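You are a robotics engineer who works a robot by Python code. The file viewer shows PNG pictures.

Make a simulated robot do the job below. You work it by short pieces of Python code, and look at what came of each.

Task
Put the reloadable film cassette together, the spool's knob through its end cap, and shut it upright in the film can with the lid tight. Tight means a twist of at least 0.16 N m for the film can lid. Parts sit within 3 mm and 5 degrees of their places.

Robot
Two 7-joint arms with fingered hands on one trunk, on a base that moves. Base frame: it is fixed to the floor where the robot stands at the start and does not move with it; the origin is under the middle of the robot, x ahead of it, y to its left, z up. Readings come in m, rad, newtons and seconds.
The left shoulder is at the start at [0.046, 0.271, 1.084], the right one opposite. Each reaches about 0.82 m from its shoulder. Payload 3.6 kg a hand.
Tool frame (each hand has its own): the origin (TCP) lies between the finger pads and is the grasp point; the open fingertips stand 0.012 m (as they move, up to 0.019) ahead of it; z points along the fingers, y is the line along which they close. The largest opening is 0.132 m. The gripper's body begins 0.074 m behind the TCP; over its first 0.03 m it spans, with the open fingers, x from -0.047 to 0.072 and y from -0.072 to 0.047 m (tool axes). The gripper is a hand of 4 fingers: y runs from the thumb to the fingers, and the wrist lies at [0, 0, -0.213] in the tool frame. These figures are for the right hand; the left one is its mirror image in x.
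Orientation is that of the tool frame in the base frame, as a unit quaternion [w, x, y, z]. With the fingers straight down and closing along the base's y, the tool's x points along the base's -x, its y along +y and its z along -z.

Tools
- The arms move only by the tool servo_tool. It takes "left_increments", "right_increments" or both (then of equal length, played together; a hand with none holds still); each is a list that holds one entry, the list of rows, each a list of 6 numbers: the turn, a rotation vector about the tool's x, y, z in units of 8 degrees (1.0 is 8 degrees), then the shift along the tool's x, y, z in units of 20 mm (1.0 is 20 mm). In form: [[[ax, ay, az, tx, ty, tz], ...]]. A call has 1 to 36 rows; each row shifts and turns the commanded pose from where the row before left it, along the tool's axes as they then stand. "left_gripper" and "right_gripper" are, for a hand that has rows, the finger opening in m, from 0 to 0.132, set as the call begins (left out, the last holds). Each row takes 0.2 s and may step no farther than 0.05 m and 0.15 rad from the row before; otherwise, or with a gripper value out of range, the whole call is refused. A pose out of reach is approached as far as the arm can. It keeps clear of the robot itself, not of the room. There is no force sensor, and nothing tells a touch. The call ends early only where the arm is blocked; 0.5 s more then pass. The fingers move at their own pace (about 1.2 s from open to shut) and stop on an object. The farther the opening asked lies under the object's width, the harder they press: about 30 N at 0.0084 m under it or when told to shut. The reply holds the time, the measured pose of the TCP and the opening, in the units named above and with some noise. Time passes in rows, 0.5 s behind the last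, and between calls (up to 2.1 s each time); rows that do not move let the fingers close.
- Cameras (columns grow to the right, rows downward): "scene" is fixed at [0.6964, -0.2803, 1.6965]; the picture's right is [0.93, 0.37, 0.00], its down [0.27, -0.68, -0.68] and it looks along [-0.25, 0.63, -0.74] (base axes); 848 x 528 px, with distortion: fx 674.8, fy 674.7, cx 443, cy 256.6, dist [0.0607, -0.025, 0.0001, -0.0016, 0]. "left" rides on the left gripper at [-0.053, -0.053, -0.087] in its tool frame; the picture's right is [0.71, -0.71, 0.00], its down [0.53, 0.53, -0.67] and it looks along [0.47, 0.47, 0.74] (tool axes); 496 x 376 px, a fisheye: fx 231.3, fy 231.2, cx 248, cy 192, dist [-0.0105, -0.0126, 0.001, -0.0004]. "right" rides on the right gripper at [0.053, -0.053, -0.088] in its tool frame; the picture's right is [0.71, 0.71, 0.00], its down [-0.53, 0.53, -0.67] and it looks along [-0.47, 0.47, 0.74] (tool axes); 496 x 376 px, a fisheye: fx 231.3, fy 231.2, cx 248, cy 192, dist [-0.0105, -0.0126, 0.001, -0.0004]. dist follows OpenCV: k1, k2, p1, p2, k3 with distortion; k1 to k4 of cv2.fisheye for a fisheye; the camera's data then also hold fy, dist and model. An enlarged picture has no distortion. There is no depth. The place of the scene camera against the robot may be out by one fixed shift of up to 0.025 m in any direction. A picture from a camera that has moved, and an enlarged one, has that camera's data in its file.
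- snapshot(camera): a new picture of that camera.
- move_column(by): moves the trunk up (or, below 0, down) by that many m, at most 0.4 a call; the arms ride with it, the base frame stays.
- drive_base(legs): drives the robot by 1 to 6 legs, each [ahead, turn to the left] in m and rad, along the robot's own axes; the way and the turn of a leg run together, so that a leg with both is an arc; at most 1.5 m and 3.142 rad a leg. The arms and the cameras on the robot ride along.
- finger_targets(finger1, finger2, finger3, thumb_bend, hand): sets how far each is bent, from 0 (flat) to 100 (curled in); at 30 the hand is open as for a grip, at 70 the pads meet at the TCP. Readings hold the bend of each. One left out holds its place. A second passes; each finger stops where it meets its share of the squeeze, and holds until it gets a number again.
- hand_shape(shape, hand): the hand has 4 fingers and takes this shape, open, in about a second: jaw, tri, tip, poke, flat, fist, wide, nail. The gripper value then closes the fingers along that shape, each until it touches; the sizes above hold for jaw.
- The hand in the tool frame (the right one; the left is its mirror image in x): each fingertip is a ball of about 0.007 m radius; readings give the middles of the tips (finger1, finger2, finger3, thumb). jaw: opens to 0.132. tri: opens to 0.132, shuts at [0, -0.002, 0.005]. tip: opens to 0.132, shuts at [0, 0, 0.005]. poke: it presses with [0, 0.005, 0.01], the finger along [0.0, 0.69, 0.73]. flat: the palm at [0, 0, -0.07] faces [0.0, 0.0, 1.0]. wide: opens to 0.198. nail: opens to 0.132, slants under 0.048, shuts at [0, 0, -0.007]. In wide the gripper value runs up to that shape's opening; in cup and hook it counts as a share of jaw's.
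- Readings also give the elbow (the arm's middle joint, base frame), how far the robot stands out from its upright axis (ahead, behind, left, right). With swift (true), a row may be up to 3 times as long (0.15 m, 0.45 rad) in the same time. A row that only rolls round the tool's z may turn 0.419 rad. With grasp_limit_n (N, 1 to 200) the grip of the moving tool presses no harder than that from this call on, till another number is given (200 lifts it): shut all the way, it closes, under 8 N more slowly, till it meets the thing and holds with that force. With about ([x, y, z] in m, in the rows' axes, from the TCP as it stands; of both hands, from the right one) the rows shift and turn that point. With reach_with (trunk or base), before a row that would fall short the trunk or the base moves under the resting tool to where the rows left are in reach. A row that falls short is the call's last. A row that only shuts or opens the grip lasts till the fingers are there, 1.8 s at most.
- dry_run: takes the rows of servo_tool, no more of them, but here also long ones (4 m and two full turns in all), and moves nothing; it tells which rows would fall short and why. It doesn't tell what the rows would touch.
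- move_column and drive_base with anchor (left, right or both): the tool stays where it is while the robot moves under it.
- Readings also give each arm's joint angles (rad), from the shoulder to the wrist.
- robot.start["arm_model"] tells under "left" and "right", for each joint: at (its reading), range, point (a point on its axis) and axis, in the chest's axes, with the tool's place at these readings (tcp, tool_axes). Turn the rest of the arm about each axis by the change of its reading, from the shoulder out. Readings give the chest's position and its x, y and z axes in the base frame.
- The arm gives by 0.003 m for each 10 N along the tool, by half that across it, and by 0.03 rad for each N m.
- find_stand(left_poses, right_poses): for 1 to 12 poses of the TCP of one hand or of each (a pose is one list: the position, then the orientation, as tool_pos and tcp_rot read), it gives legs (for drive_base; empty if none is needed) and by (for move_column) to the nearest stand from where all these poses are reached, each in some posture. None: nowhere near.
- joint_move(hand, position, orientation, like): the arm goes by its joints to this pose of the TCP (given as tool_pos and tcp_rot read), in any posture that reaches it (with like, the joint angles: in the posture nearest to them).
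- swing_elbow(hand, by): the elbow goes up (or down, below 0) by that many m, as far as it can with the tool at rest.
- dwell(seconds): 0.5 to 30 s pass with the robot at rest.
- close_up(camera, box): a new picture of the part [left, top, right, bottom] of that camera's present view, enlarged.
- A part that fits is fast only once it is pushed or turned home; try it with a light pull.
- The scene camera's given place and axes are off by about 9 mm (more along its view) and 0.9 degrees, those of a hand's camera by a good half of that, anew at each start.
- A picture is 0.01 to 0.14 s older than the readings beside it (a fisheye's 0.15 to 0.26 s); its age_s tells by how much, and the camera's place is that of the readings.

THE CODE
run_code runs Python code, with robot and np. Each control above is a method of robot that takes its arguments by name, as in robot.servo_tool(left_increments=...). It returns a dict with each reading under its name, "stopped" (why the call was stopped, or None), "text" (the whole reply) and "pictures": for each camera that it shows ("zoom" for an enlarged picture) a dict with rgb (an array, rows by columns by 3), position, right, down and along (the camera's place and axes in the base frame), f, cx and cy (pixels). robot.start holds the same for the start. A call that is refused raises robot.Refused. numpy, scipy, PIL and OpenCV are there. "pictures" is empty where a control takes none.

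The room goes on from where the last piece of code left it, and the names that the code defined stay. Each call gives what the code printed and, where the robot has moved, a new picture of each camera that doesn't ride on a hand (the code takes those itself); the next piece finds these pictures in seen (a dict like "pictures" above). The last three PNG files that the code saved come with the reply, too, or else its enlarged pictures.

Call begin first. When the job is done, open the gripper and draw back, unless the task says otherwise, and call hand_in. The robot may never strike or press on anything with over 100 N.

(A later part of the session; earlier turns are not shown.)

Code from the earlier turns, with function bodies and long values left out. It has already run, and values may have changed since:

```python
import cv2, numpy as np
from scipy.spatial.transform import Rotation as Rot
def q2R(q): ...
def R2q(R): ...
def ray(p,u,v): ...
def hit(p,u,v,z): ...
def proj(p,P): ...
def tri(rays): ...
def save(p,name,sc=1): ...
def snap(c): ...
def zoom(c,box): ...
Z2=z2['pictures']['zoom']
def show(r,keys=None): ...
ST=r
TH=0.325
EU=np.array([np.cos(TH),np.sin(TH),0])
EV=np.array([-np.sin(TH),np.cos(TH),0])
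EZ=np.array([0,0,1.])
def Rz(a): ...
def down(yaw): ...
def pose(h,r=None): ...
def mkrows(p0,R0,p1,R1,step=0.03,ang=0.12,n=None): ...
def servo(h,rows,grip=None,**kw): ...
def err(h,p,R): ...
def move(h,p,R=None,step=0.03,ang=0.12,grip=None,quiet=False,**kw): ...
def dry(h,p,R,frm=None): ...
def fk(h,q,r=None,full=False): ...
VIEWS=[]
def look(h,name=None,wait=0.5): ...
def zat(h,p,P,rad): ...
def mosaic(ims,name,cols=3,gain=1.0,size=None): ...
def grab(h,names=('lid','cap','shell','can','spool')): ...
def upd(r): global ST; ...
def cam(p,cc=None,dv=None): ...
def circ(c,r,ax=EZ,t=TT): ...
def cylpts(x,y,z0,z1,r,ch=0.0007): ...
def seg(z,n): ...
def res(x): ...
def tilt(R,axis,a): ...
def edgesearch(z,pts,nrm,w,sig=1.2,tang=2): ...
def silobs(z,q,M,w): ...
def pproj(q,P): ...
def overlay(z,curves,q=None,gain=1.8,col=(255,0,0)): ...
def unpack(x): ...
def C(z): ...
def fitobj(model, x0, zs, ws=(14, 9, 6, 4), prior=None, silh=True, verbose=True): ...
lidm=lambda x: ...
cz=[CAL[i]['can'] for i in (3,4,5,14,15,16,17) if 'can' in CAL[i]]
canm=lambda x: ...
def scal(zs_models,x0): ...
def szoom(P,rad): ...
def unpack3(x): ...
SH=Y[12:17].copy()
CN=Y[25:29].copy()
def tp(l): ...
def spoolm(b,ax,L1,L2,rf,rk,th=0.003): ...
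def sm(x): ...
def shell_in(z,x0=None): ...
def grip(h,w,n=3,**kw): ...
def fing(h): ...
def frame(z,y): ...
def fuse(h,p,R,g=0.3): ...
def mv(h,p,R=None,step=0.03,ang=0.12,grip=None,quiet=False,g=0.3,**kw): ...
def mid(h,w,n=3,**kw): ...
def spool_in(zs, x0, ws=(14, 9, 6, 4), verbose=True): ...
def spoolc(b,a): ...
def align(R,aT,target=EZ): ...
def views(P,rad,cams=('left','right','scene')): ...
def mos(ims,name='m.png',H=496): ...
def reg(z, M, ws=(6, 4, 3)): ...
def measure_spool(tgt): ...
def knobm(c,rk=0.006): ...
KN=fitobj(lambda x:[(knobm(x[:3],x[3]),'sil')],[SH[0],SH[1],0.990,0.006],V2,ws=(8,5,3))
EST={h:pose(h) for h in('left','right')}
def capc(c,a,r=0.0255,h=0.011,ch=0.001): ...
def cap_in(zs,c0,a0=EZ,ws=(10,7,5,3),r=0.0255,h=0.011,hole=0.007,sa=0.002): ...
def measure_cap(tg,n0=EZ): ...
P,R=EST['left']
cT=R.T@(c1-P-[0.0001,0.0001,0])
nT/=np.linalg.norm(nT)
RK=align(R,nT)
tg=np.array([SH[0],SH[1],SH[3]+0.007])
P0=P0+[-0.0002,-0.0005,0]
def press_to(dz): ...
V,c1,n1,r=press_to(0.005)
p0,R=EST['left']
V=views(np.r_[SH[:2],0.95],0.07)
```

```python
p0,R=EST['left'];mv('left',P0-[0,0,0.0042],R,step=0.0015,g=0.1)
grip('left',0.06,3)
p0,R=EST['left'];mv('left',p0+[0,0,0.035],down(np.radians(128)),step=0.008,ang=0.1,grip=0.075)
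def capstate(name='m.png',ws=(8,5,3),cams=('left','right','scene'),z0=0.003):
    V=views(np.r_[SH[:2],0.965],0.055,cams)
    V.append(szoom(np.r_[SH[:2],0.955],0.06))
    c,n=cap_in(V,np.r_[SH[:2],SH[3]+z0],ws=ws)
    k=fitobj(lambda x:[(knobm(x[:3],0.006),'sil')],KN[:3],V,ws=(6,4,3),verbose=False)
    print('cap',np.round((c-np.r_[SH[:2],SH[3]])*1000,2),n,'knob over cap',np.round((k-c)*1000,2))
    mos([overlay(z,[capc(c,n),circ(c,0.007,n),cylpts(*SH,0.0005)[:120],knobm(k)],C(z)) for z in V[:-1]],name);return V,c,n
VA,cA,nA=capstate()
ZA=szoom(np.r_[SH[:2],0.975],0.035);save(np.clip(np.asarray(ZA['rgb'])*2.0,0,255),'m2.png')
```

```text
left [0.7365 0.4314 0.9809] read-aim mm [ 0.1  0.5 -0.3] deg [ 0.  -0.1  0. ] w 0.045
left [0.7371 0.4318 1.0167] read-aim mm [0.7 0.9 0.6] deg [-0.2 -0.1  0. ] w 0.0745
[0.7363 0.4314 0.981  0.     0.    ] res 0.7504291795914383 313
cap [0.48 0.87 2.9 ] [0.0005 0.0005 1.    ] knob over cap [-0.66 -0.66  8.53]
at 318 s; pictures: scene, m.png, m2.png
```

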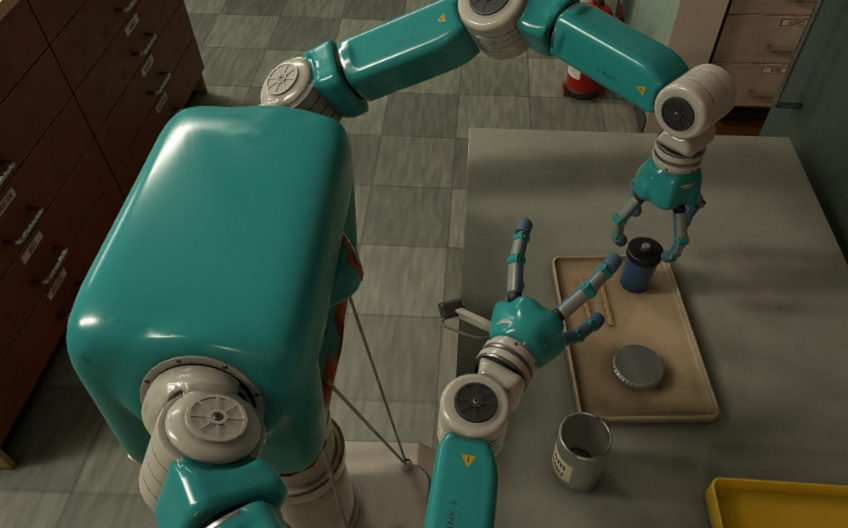

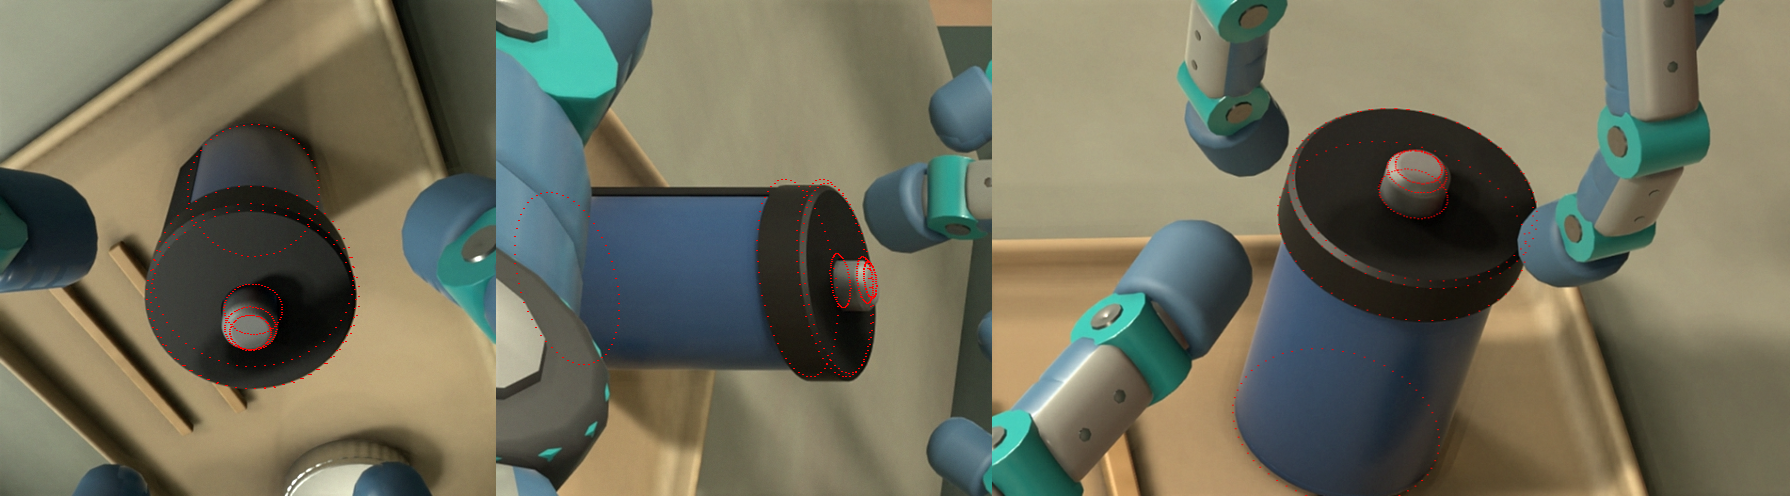

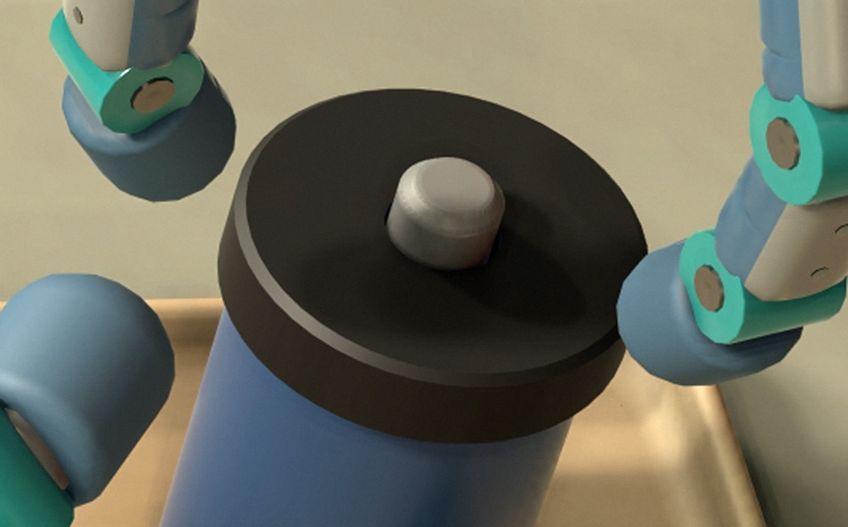

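```python
RP=EST['left'][1];RP=down(np.radians(128))
PP=np.array([SH[0]+0.0003,SH[1]+0.0004,cA[2]+0.012])
mv('left',PP+[0,0,0.012],RP,step=0.005,grip=0.024,grasp_limit_n=200);grip('left',0.024,2)
mv('left',PP+[0,0,0.002],RP,step=0.003,g=0.2);fing('left')
def push(p,n=1):
    p0,R=EST['left'];r=servo('left',mkrows(p0,R,p,R,0.001)+[[0]*6]*n);EST['left']=(p,R);return r
for dz in (0.003,0.007,0.011,0.015):
    r=push(PP-[0,0,dz],2);e=pose('left')[0]-EST['left'][0]
    print(dz,'read-aim',np.round(e*1000,1),'z over cap',round((pose('left')[0][2]-cA[2])*1000,1),ST['left_fingertips'])
    if r['stopped'] or e[2]>0.011: break
V=views(np.r_[SH[:2],0.975],0.05)
mos([overlay(z,[capc(cA,nA)],C(z)) for z in V])
push(PP+[0,0,0.002])
```

```text
left [0.7353 0.4316 1.0068] read-aim mm [-0.8  0.7  1.8] deg [-0.2 -0.1  0. ] w 0.0284
left [0.7362 0.4312 0.9933] read-aim mm [ 0.1  0.3 -1.7] deg [-0.1  0.1  0. ] w 0.0238
left jaw w 0.0238 [63.0, 63.0, 63.0, 63.0] [[-0.0189, 0.0001, 0.0046], [0.0004, 0.0196, 0.0045], [0.0182, 0.0, 0.0046], [0.0, -0.0192, 0.0049]]
0.003 read-aim [1.5 0.  3.9] z over cap 12.9 [[-0.0189, 0.0001, 0.0046], [0.0004, 0.0196, 0.0045], [0.019, -0.0001, 0.0054], [0.0, -0.0192, 0.0049]]
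0.007 read-aim [ 1.6 -0.1  8.1] z over cap 13.1 [[-0.0189, 0.0001, 0.0046], [0.0004, 0.0196, 0.0045], [0.019, -0.0001, 0.0054], [0.0007, -0.0175, 0.0052]]
0.011 read-aim [-0.5 -0.7 11. ] z over cap 12.0 [[-0.0182, 0.0, 0.0052], [-0.0002, 0.0176, 0.0055], [0.019, -0.0001, 0.0054], [-0.0004, -0.0189, 0.0052]]
0.015 read-aim [-0.2 -0.7 15.3] z over cap 12.3 [[-0.0182, 0.0, 0.0052], [0.0, 0.0189, 0.0051], [0.019, -0.0001, 0.0054], [-0.0006, -0.0189, 0.0053]]
at 331 s; pictures: scene, m.png
```

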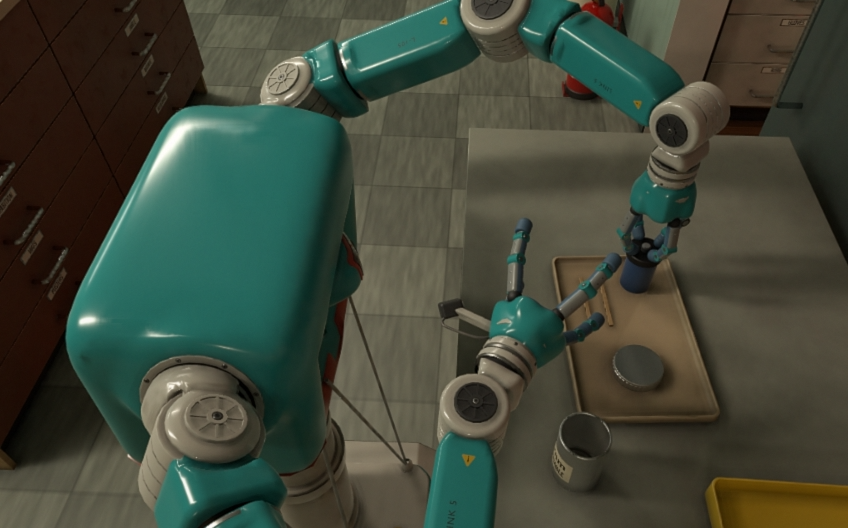

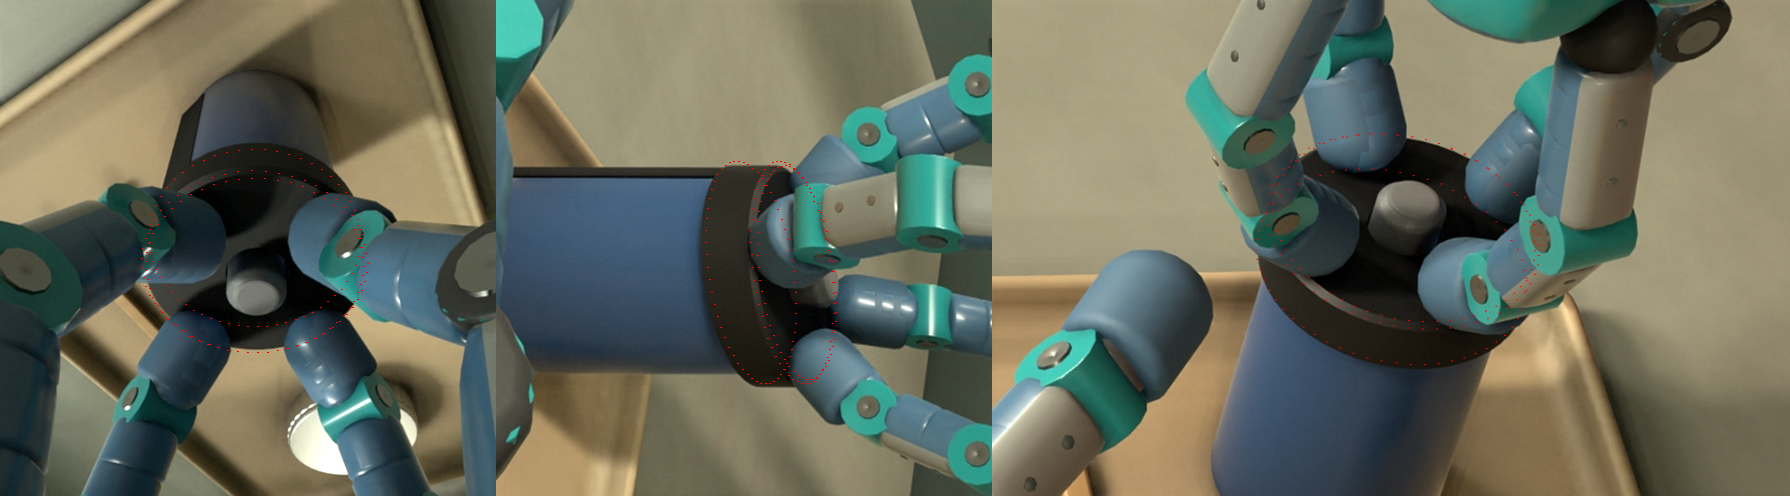

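```python
mv('left',PP+[0,0,0.023],RP,step=0.008);grip('left',0.075,4)
VB,cB,nB=capstate('m2.png')
RQ=down(np.radians(165))
PQ=np.array([cB[0],cB[1],cB[2]+0.0005])
mv('left',PQ+[0,0,0.025],RQ,grip=0.062);mv('left',PQ,RQ,step=0.006)
grip('left',0.03,6,grasp_limit_n=5);fing('left')
mv('left',PQ+[0,0,0.006],RQ,step=0.0015)
V=views(np.r_[SH[:2],0.95],0.07)
mos([overlay(z,[cylpts(*SH,0.0005)],C(z)) for z in V]);fing('left')
```

```text
left [0.7359 0.4308 1.0168] read-aim mm [-0.2 -0.1  0.8] deg [-0.3 -0.   0. ] w 0.0232
[ 0.736   0.4311  0.9809 -0.0007  0.0003] res 0.7576558953579189 288
cap [0.23 0.64 2.77] [-0.0135  0.0064  0.9999] knob over cap [-0.33 -0.22  8.09]
left [0.7367 0.43   1.0086] read-aim mm [ 0.7 -1.1  2.2] deg [-0.1  0.1  0.3] w 0.0615
left [0.7367 0.4324 0.9809] read-aim mm [ 0.7  1.3 -0.5] deg [-0.1  0.  -0.1] w 0.0615
left jaw w 0.0475 [56.0, 56.0, 56.0, 56.0] [[-0.03, -0.0004, 0.0054], [-0.0003, 0.0303, 0.005], [0.0308, -0.0003, 0.0051], [-0.0001, -0.0294, 0.0048]]
left [0.7358 0.4307 0.9873] read-aim mm [-0.2 -0.4 -0.1] deg [-0.1  0.  -0.1] w 0.0475
left jaw w 0.0475 [56.0, 56.0, 56.0, 56.0] [[-0.03, -0.0004, 0.0054], [-0.0003, 0.0303, 0.005], [0.0308, -0.0003, 0.0051], [-0.0001, -0.0294, 0.0048]]
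at 341 s; pictures: scene, m2.png, m.png
```

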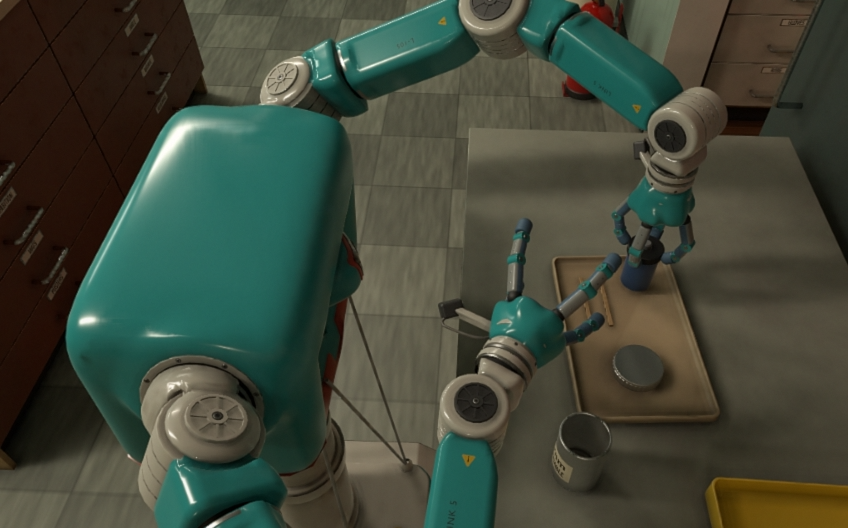

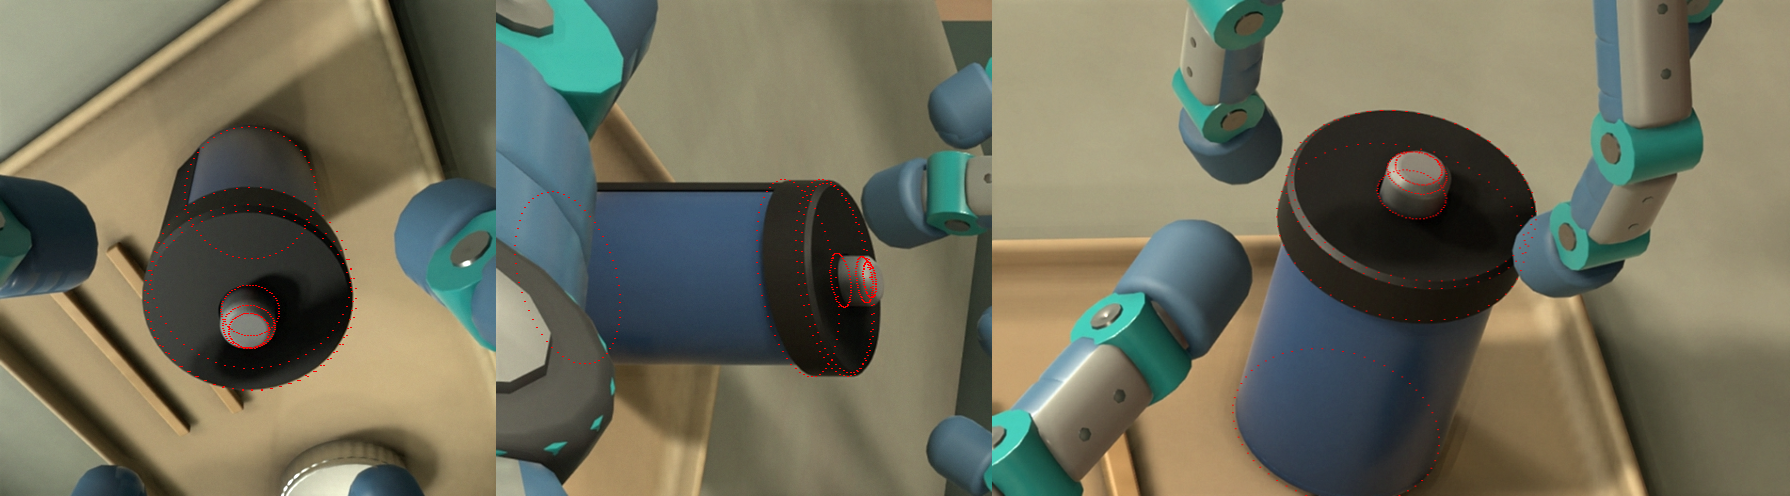

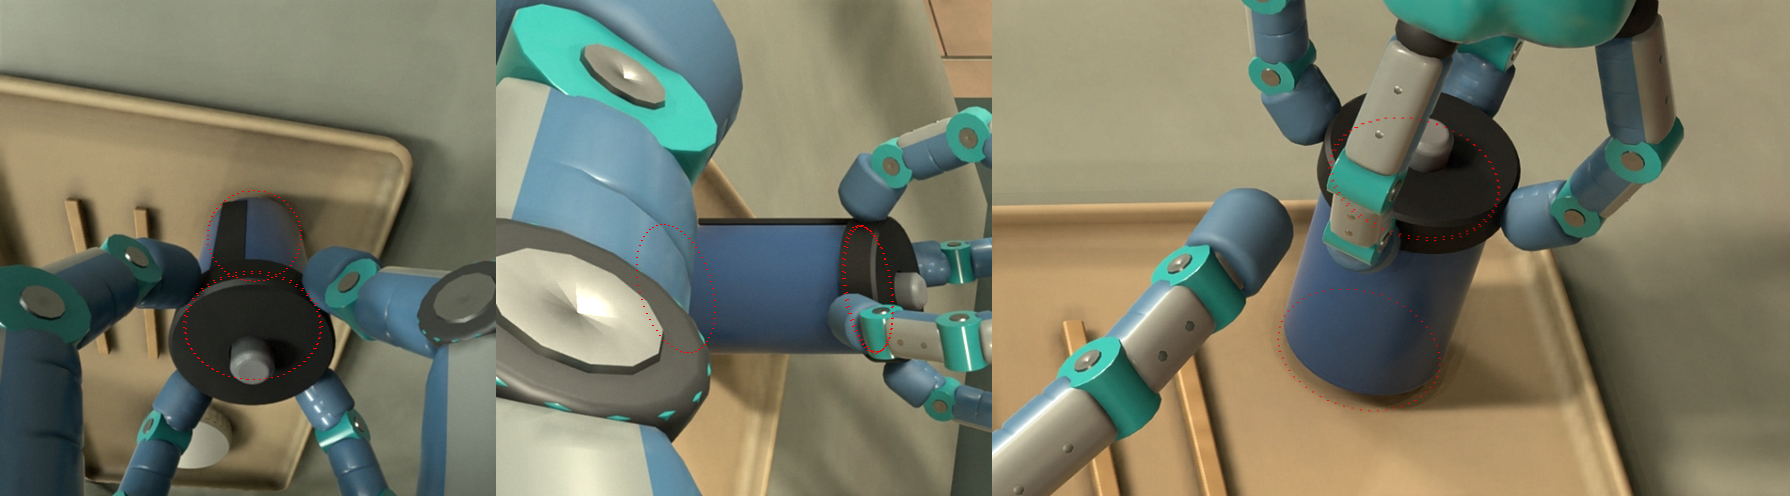

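```python
mv('left',PQ,RQ,step=0.002);grip('left',0.03,2,grasp_limit_n=10)
EST['right']=pose('right')
RR0=down(TH+0.3)
print(dry('right',[0.68,0.06,1.11],RR0))
mv('right',[0.66,0.16,1.12],EST['right'][1])
mv('right',[0.70,0.06,1.09],RR0,g=0.5);print(ST['right_joint angles'],ST['right_elbow'])
V=views(np.r_[CN[:2],0.95],0.07,('right','scene'))
mos([overlay(z,[circ(CN[:3],CN[3]),circ(np.r_[CN[:2],0.903],0.0295)],C(z)) for z in V],H=700)
SPOT=EU*0.68+EV*(-0.005)
print(SPOT,dry('left',SPOT+[0,0,0.978],RQ))
```

```text
left [0.737  0.4311 0.9813] read-aim mm [ 1.  -0.  -0.1] deg [-0.1  0.  -0.1] w 0.0475
every row is in reach
right fingertips at the last pose, as now bent (base frame): [[0.621, 0.017, 1.105], [0.639, 0.118, 1.105], [0.74, 0.102, 1.105], [0.723, 0.0, 1.105]]
right [0.6622 0.1604 1.1206] read-aim mm [2.2 0.4 0.6] deg [-0.1  0.   0.1] w 0.1318
right [0.7012 0.059  1.0904] read-aim mm [ 1.2 -1.   0.4] deg [-0.1 -0.  -0.1] w 0.1318
[2.059, 1.255, -1.45, 1.866, -1.018, 1.681, 2.332] [0.6225, -0.2161, 1.2599]
[0.646  0.2124 0.    ] every row is in reach
left fingertips at the last pose, as now bent (base frame): [[0.618, 0.22, 0.97], [0.638, 0.183, 0.971], [0.674, 0.205, 0.97], [0.653, 0.239, 0.97]]
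at 348 s; pictures: scene, m.png
```

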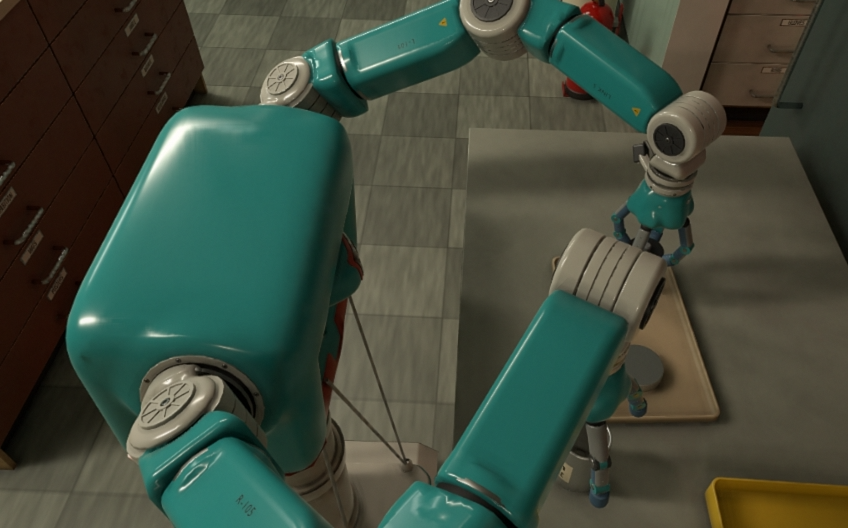

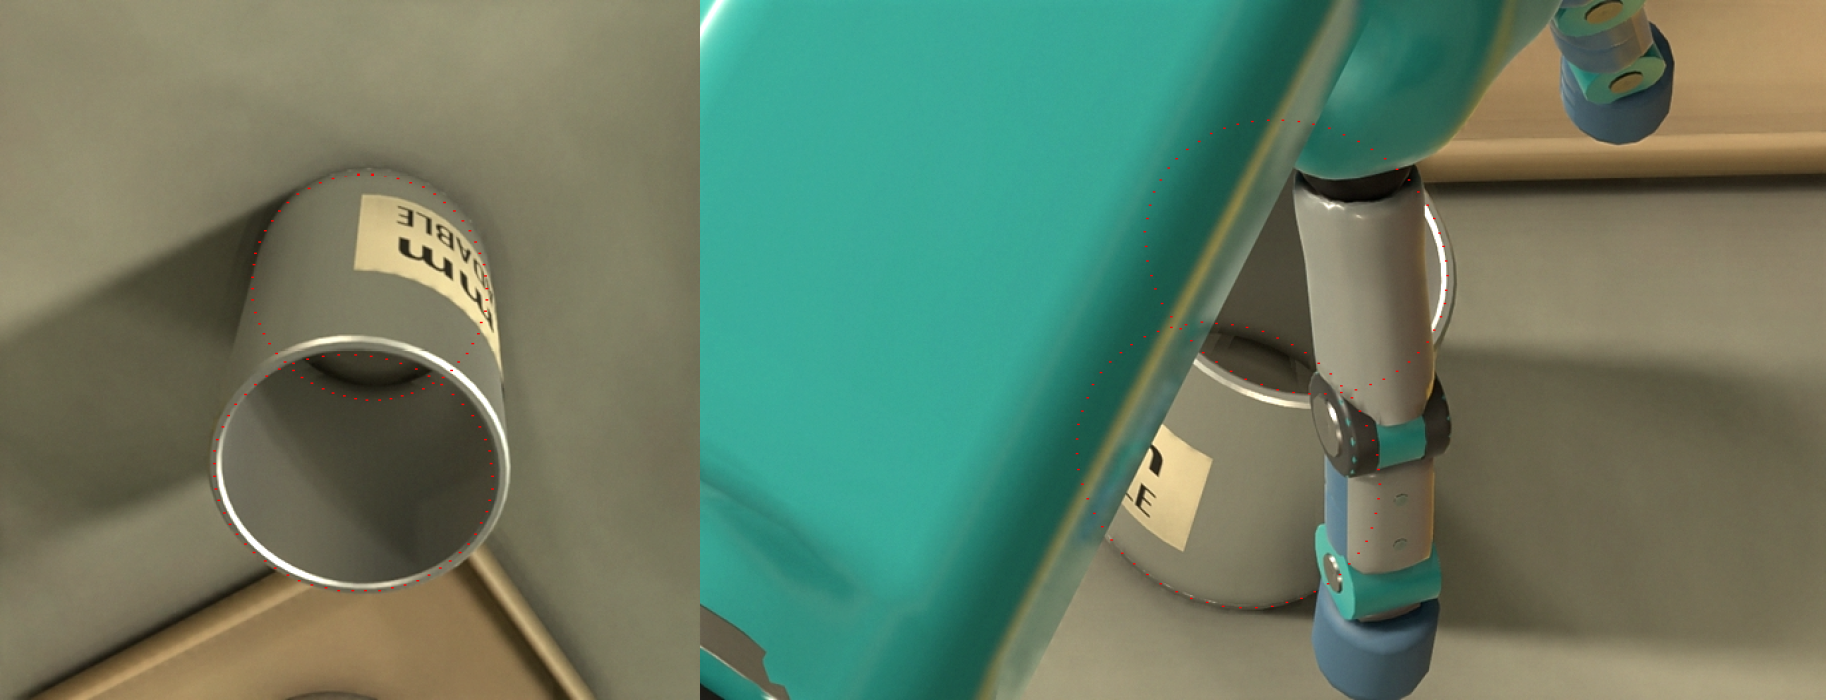

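```python
CANV=[V[0]]
mv('right',[0.76,0.02,1.07],down(TH+0.9));CANV+=views(np.r_[CN[:2],0.95],0.07,('right',))
mv('right',[0.70,-0.04,1.07],down(TH+0.6));CANV+=views(np.r_[CN[:2],0.95],0.07,('right',))
P,R=EST['left']
mv('left',P+[0,0,0.045],RQ,step=0.008)
mv('left',np.r_[SPOT[:2],P[2]+0.045],down(np.radians(140)),step=0.02);print(ST['left_joint angles']);fing('left')
RQ=down(np.radians(140))
mv('left',np.r_[SPOT[:2],P[2]+0.002],RQ,step=0.008)
def cass(c,n):
    c=np.array(c);n=np.array(n)/np.linalg.norm(n)
    return capc(c,n),np.vstack([circ(c-n*0.074,0.0223,n),circ(c-n*0.011,0.0223,n)])
def cass_in(zs,c0,n0=EZ,ws=(12,8,5,3)):
    def get(x):
        n=np.array(n0)+[x[3]/0.07,x[4]/0.07,0];return x[:3],n/np.linalg.norm(n)
    x0=np.r_[c0,0,0]
    return get(fitobj(lambda x:[(m,'sil') for m in cass(*get(x))],x0,zs,ws,prior=lambda x:(x-x0)/0.003))
c0=EST['left'][0]-[0,0,0.0005]
V=views(c0-[0,0,0.035],0.065);c1,n1=cass_in(V,c0);print(c1-c0,n1)
mos([overlay(z,cass(c1,n1),C(z)) for z in V])
```

```text
right [0.7579 0.019  1.0705] read-aim mm [-2.1 -1.   0.5] deg [ 0.4 -0.1 -0.1] w 0.1318
right [ 0.7001 -0.0414  1.0719] read-aim mm [ 0.1 -1.4  1.9] deg [ 0.2 -0.2 -0.2] w 0.1318
left [0.7348 0.4318 1.0259] read-aim mm [-1.5  0.7 -0.5] deg [ 0.2 -0.1 -0.1] w 0.0474
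left [0.6464 0.2125 1.0254] read-aim mm [ 0.4  0.1 -1. ] deg [0.3 0.  0. ] w 0.0474
[2.292, 0.323, -1.698, 1.314, -0.824, 1.36, 1.829]
left jaw w 0.0474 [57.0, 56.0, 57.0, 56.0] [[-0.0291, -0.001, 0.0058], [0.0004, 0.0299, 0.004], [0.0291, 0.0004, 0.0047], [0.0007, -0.0285, 0.0044]]
left [0.6449 0.2128 0.9836] read-aim mm [-1.1  0.4  0.2] deg [0.3 0.  0. ] w 0.0474
[ 0.6452  0.2102  0.9843  0.0005 -0.0001] res 0.5501197925600719 164
[-0.0005 -0.0023  0.0014] [ 0.0074 -0.0019  1.    ]
at 358 s; pictures: scene, m.png
```

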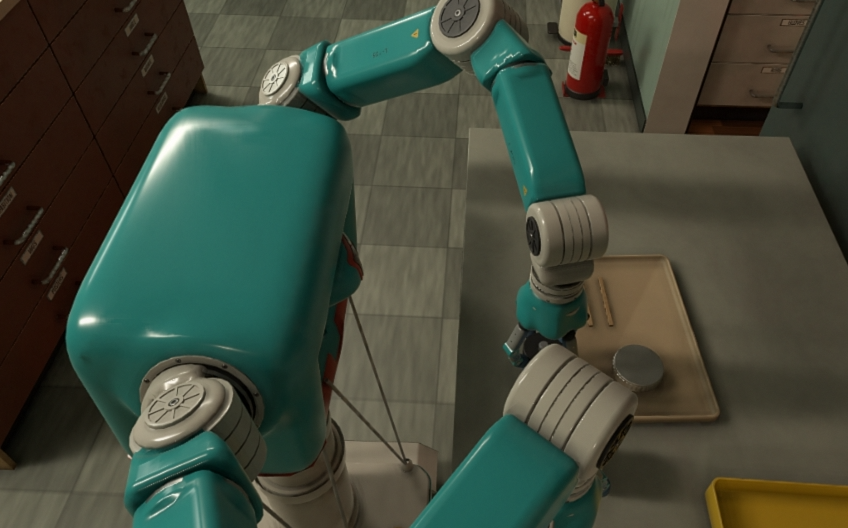

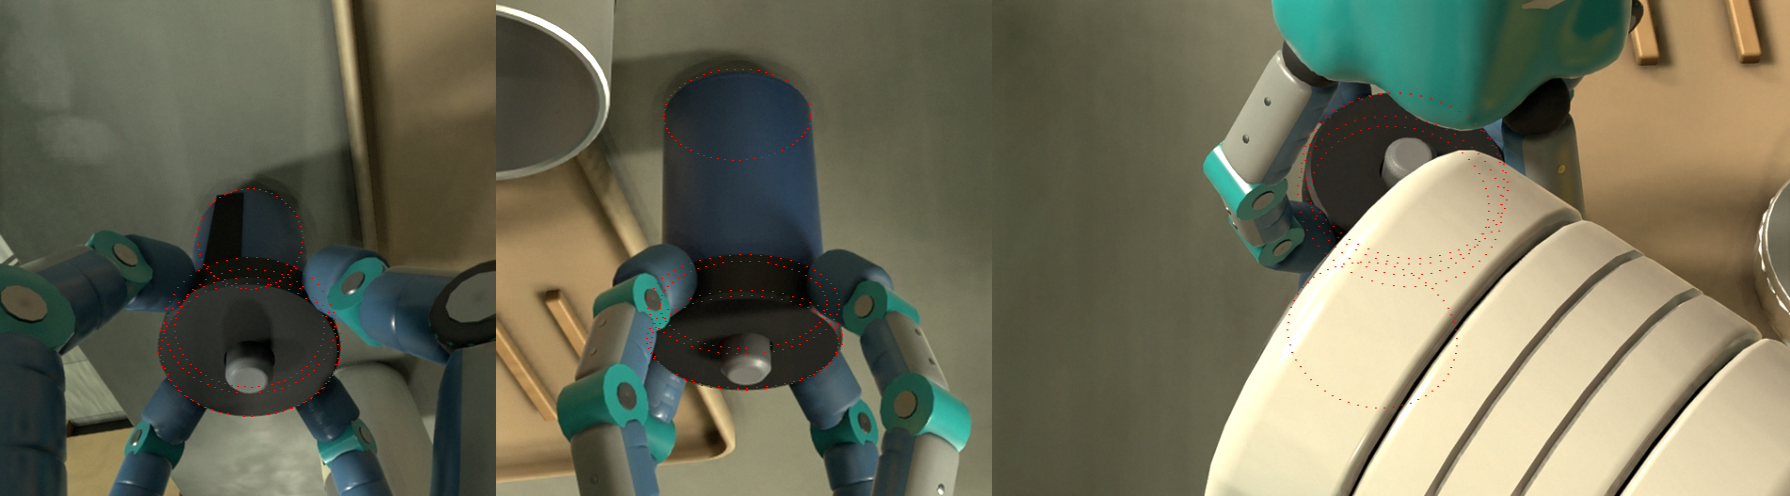

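```python
P,R=EST['left']
for dz in (0.005,0.007,0.009,0.011):
    push(P-[0,0,dz]);e=pose('left')[0]-EST['left'][0];pc=look('left',wait=0)
    print(dz,np.round(e*1000,1),round(pose('left')[0][2],4),round(pc['position'][2]-0.0875,4))
    if e[2]>0.0025: break
push(EST['left'][0]+[0,0,max(e[2]-0.001,0)])
grip('left',0.062,3)
P,R=EST['left'];mv('left',P+[0,0,0.04],R,step=0.01,g=0.5)
CS=np.array([P[0],P[1],0.977])
mv('left',P+[0,0,0.07],R,grip=0.10)
V=views(CS-[0,0,0.03],0.06,('left','right'));c1,n1=cass_in(V,CS);print(c1,n1)
mos([overlay(z,cass(c1,n1),C(z)) for z in V])
```

```text
0.005 [ 0.7  0.8 -0.4] 0.9781 0.9777
0.007 [ 0.6 -0.8 -0.2] 0.9763 0.9766
0.009 [ 1.2 -0.8 -0.5] 0.974 0.9747
0.011 [ 1.3 -0.8  1.2] 0.9737 0.9744
left [0.6442 0.2116 1.0103] read-aim mm [-1.5 -0.9 -2.4] deg [0.2 0.  0. ] w 0.0627
left [0.6457 0.2135 1.0421] read-aim mm [ 0.   1.  -0.6] deg [0.2 0.  0. ] w 0.0964
[ 0.6454  0.2117  0.9745  0.0003 -0.0003] res 0.5140225607416369 177
[0.6454 0.2117 0.9745] [ 0.0045 -0.0044  1.    ]
at 369 s; pictures: scene, m.png
```

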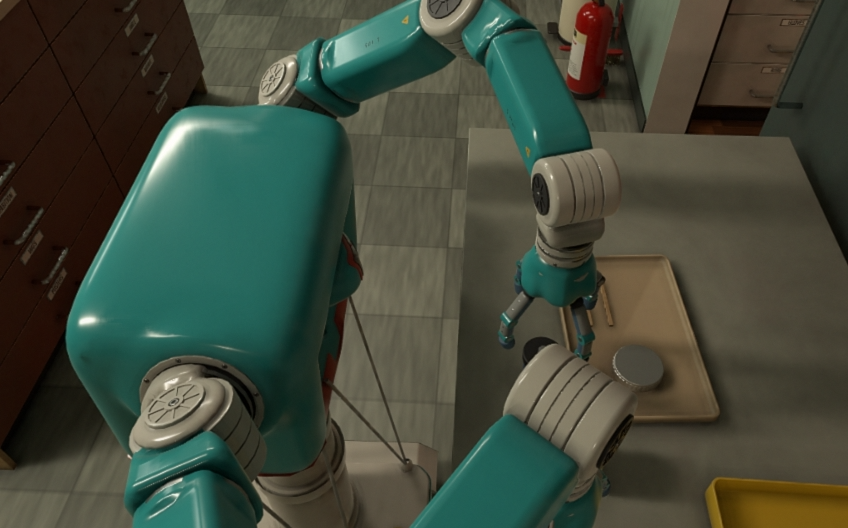

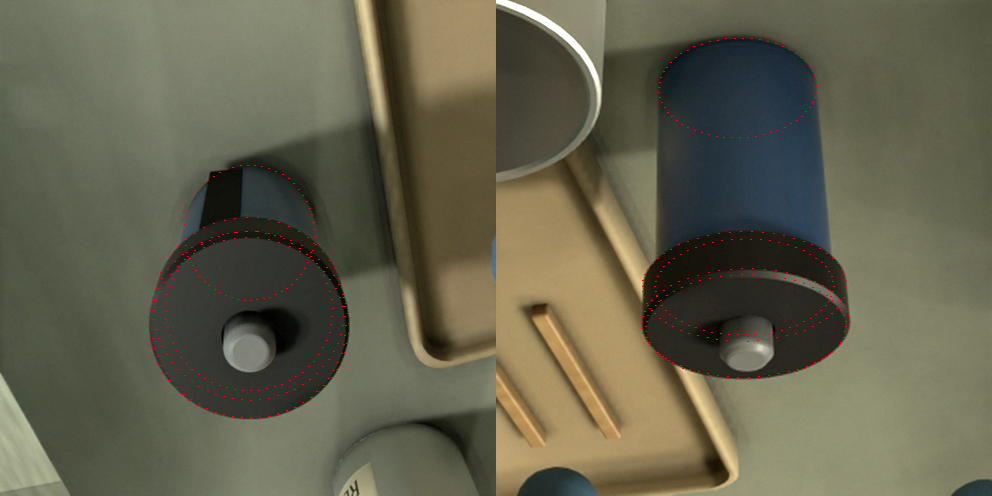

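```python
ZB=c1[2]-0.074;CS=c1.copy()
mv('left',[0.73,0.39,1.04],down(np.radians(135)),grip=0.132);mv('left',[0.74,0.39,1.0],down(np.radians(135)))
CANV+=views(np.r_[CN[:2],0.95],0.06,('left',))
def canc(x): return np.vstack([circ([x[0],x[1],ZB+0.001],x[3]),circ([x[0],x[1],x[2]-0.0007],x[3]),circ([x[0],x[1],x[2]],x[3]-0.0007)])
def rimc(x): return np.vstack([circ([x[0],x[1],x[2]-0.0007],x[3]),circ([x[0],x[1],x[2]],x[3]-0.0007)])
allv=CANV+cz+[Z2]
CA=fitobj(lambda x:[(rimc(x),'sil')],[CN[0],CN[1],0.9905,0.0297],allv,ws=(4,3))
CI=fitobj(lambda x:[(circ([x[0],x[1],x[2]],x[3]),'ring')],[CN[0],CN[1],0.9898,0.0272],allv,ws=(3,3))
mosaic([overlay(z,[canc(CA),circ(CI[:3],CI[3])],C(z)) for z in CANV+[cz[0],cz[3]]],'m.png')
```

```text
left [0.7297 0.3892 1.0399] read-aim mm [-0.3 -0.8 -0.1] deg [-0.3 -0.   0.3] w 0.1313
left [0.7398 0.3908 0.9997] read-aim mm [-0.2  0.8 -0.3] deg [ 0.1 -0.1 -0.2] w 0.1313
[0.7222 0.1119 0.9893 0.0288] res 0.5916392244451665 457
[0.7223 0.1119 0.9888 0.0273] res 0.7988508356515204 511
at 373 s; pictures: scene, m.png
```

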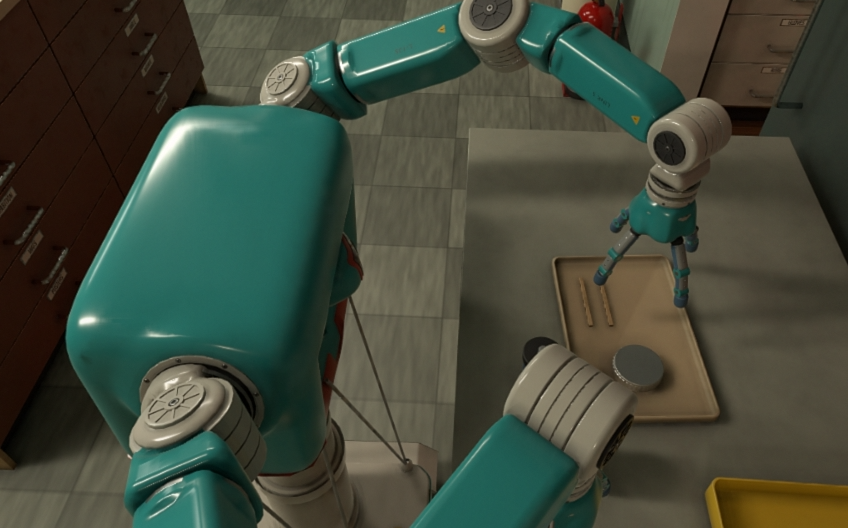

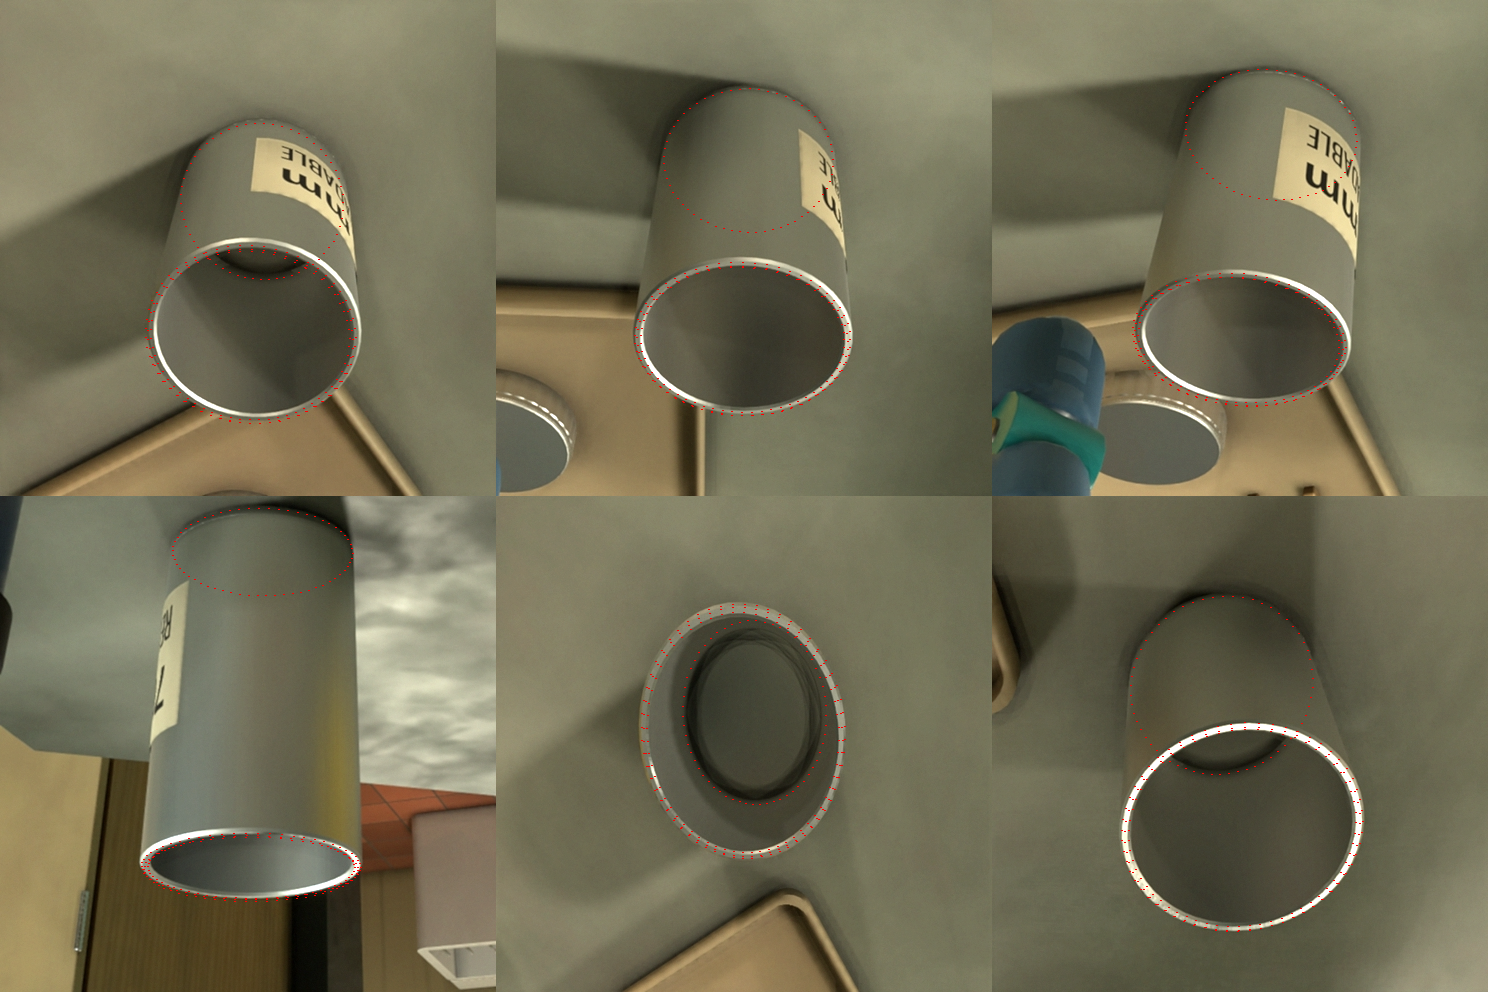

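```python
CA=np.array([0.7222,0.1119,0.9887,0.0293])
RW=down(TH+1.0)
mv('right',[0.68,0.12,1.07],RW,grip=0.03);print(ST['right_joint angles'])
mv('right',CS+[0,0,0.07],RW);mv('right',CS+[0,0,0.03],RW,step=0.012);print(ST['right_joint angles'],ST['right_elbow'])
V=views(CS-[0,0,0.01],0.05,('left','right'));c1,n1=cass_in(V,CS,ws=(6,4,3));print(c1-CS,n1)
k=fitobj(lambda x:[(knobm(x[:3],0.006),'sil')],c1+[0,0,0.0083],V,ws=(6,4,3),verbose=False);print('knob',k-c1)
mos([overlay(z,list(cass(c1,n1))+[knobm(k)],C(z)) for z in V],H=700)
```

```text
right [0.6831 0.1203 1.0691] read-aim mm [ 3.1  0.3 -0.9] deg [0.  0.2 0.2] w 0.0323
[2.004, 1.075, -1.377, 1.848, -1.056, 1.641, 1.785]
right [0.6449 0.214  1.041 ] read-aim mm [-0.5  2.3 -3.5] deg [-0.1  0.1  0.1] w 0.0295
right [0.6465 0.2087 1.0068] read-aim mm [ 1.1 -3.   2.3] deg [-0.  -0.   0.1] w 0.0295
[1.972, 0.792, -1.422, 1.813, -1.145, 1.494, 1.981] [0.6656, -0.0795, 1.2342]
[0.6456 0.2125 0.9749 0.0001 0.0003] res 0.43975429651390774 106
[0.0002 0.0009 0.0004] [0.0019 0.0039 1.    ]
knob [-0.0006  0.0001  0.0084]
at 378 s; pictures: scene, m.png
```

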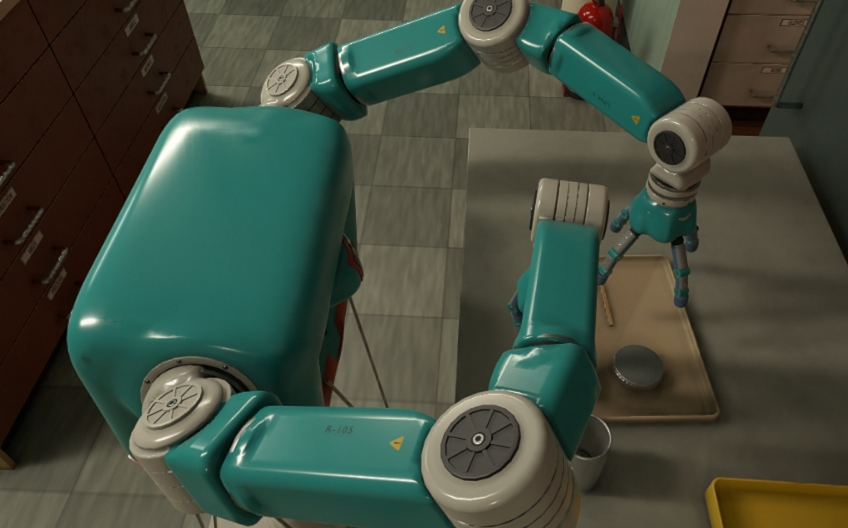

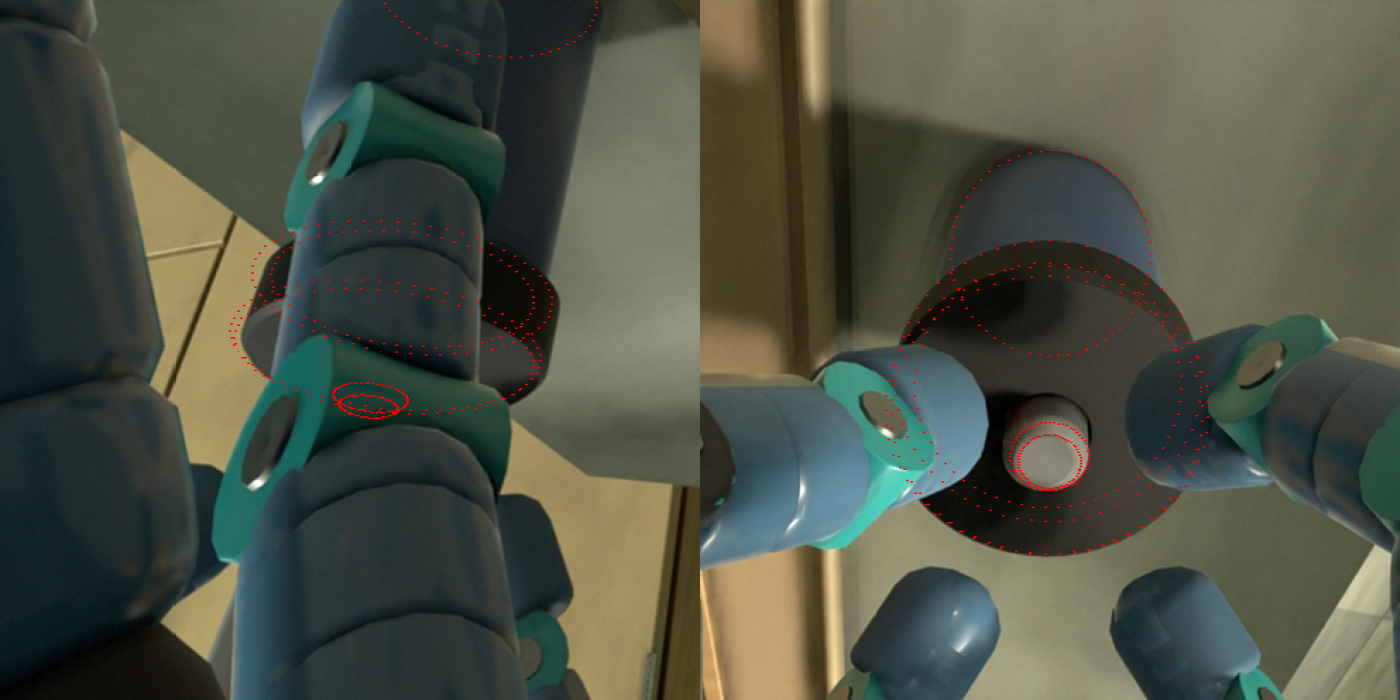

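```python
NOM={}
for h in('left','right'):
    a=[];Rs=[]
    for p in VIEWS:
        if p['hand']!=h: continue
        P,R=p['pose']; A=np.array([p['right'],p['down'],p['along']]).T
        a.append(R.T@(p['position']-P));Rs.append(R.T@A)
    NOM[h]=(np.median(a,0),Rot.from_matrix(np.array(Rs)).mean().as_matrix());print(h,len(a),NOM[h][0],np.std(a,0))
def campose(p):
    o,A0=NOM[p['hand']];A=np.array([p['right'],p['down'],p['along']]).T;U,_,Vt=np.linalg.svd(A);R=U@Vt@A0.T
    return p['position']-R@o,R
def refresh(h,g=1.0):
    p=look(h,wait=0);Pc,Rc=campose(p);Pr,Rr=pose(h)
    Pm=(Pc+Pr)/2;Rm=Rot.from_matrix(np.array([Rc,Rr])).mean().as_matrix();P,R=EST[h]
    EST[h]=(P+g*(Pm-P),Rot.from_rotvec(g*Rot.from_matrix(Rm@R.T).as_rotvec()).as_matrix()@R);return p
def fuse(h,p,R,g=0.3):
    e=err(h,p,R)
    if np.linalg.norm(e[0])>0.007 or np.linalg.norm(e[1])>0.03: EST[h]=pose(h)
    else: EST[h]=(p-g*e[0],Rot.from_rotvec(-g*e[1]).as_matrix()@R)
    return e
refresh('right');print(EST['right'][0]-CS)
KC=np.array([0.6452,0.2121,0.9747])
mv('right',KC+[0,0,0.017],RW,step=0.005,grip=0.024,g=0.2)
def knob_tool():
    V=views(KC-[0,0,0.01],0.045,('right',));z=V[0]
    c=fitobj(lambda x:[(m,'sil') for m in cass(np.r_[x,KC[2]],EZ)],KC[:2],V,ws=(8,5,3),verbose=False)
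    Pc,Rc=campose(z);print('cassette minus TCP',np.round((np.r_[c,KC[2]]-Pc)*1000,1),'c',c)
    return z,c,np.r_[c,KC[2]]-Pc
z,c,d=knob_tool();mos([overlay(z,cass(np.r_[c,KC[2]],EZ),C(z))])
```

```text
left 51 [-0.0532 -0.0532 -0.0874] [0.0009 0.0007 0.0007]
right 55 [ 0.0528 -0.0526 -0.0871] [0.0009 0.001  0.0008]
[ 0.0008 -0.0023  0.033 ]
right [0.645  0.2115 0.9911] read-aim mm [-0.2 -0.6 -0.6] deg [ 0.1 -0.3 -0.4] w 0.0239
cassette minus TCP [  0.6  -1.3 -17.1] c [0.6462 0.2119]
at 380 s; pictures: scene, m.png
```

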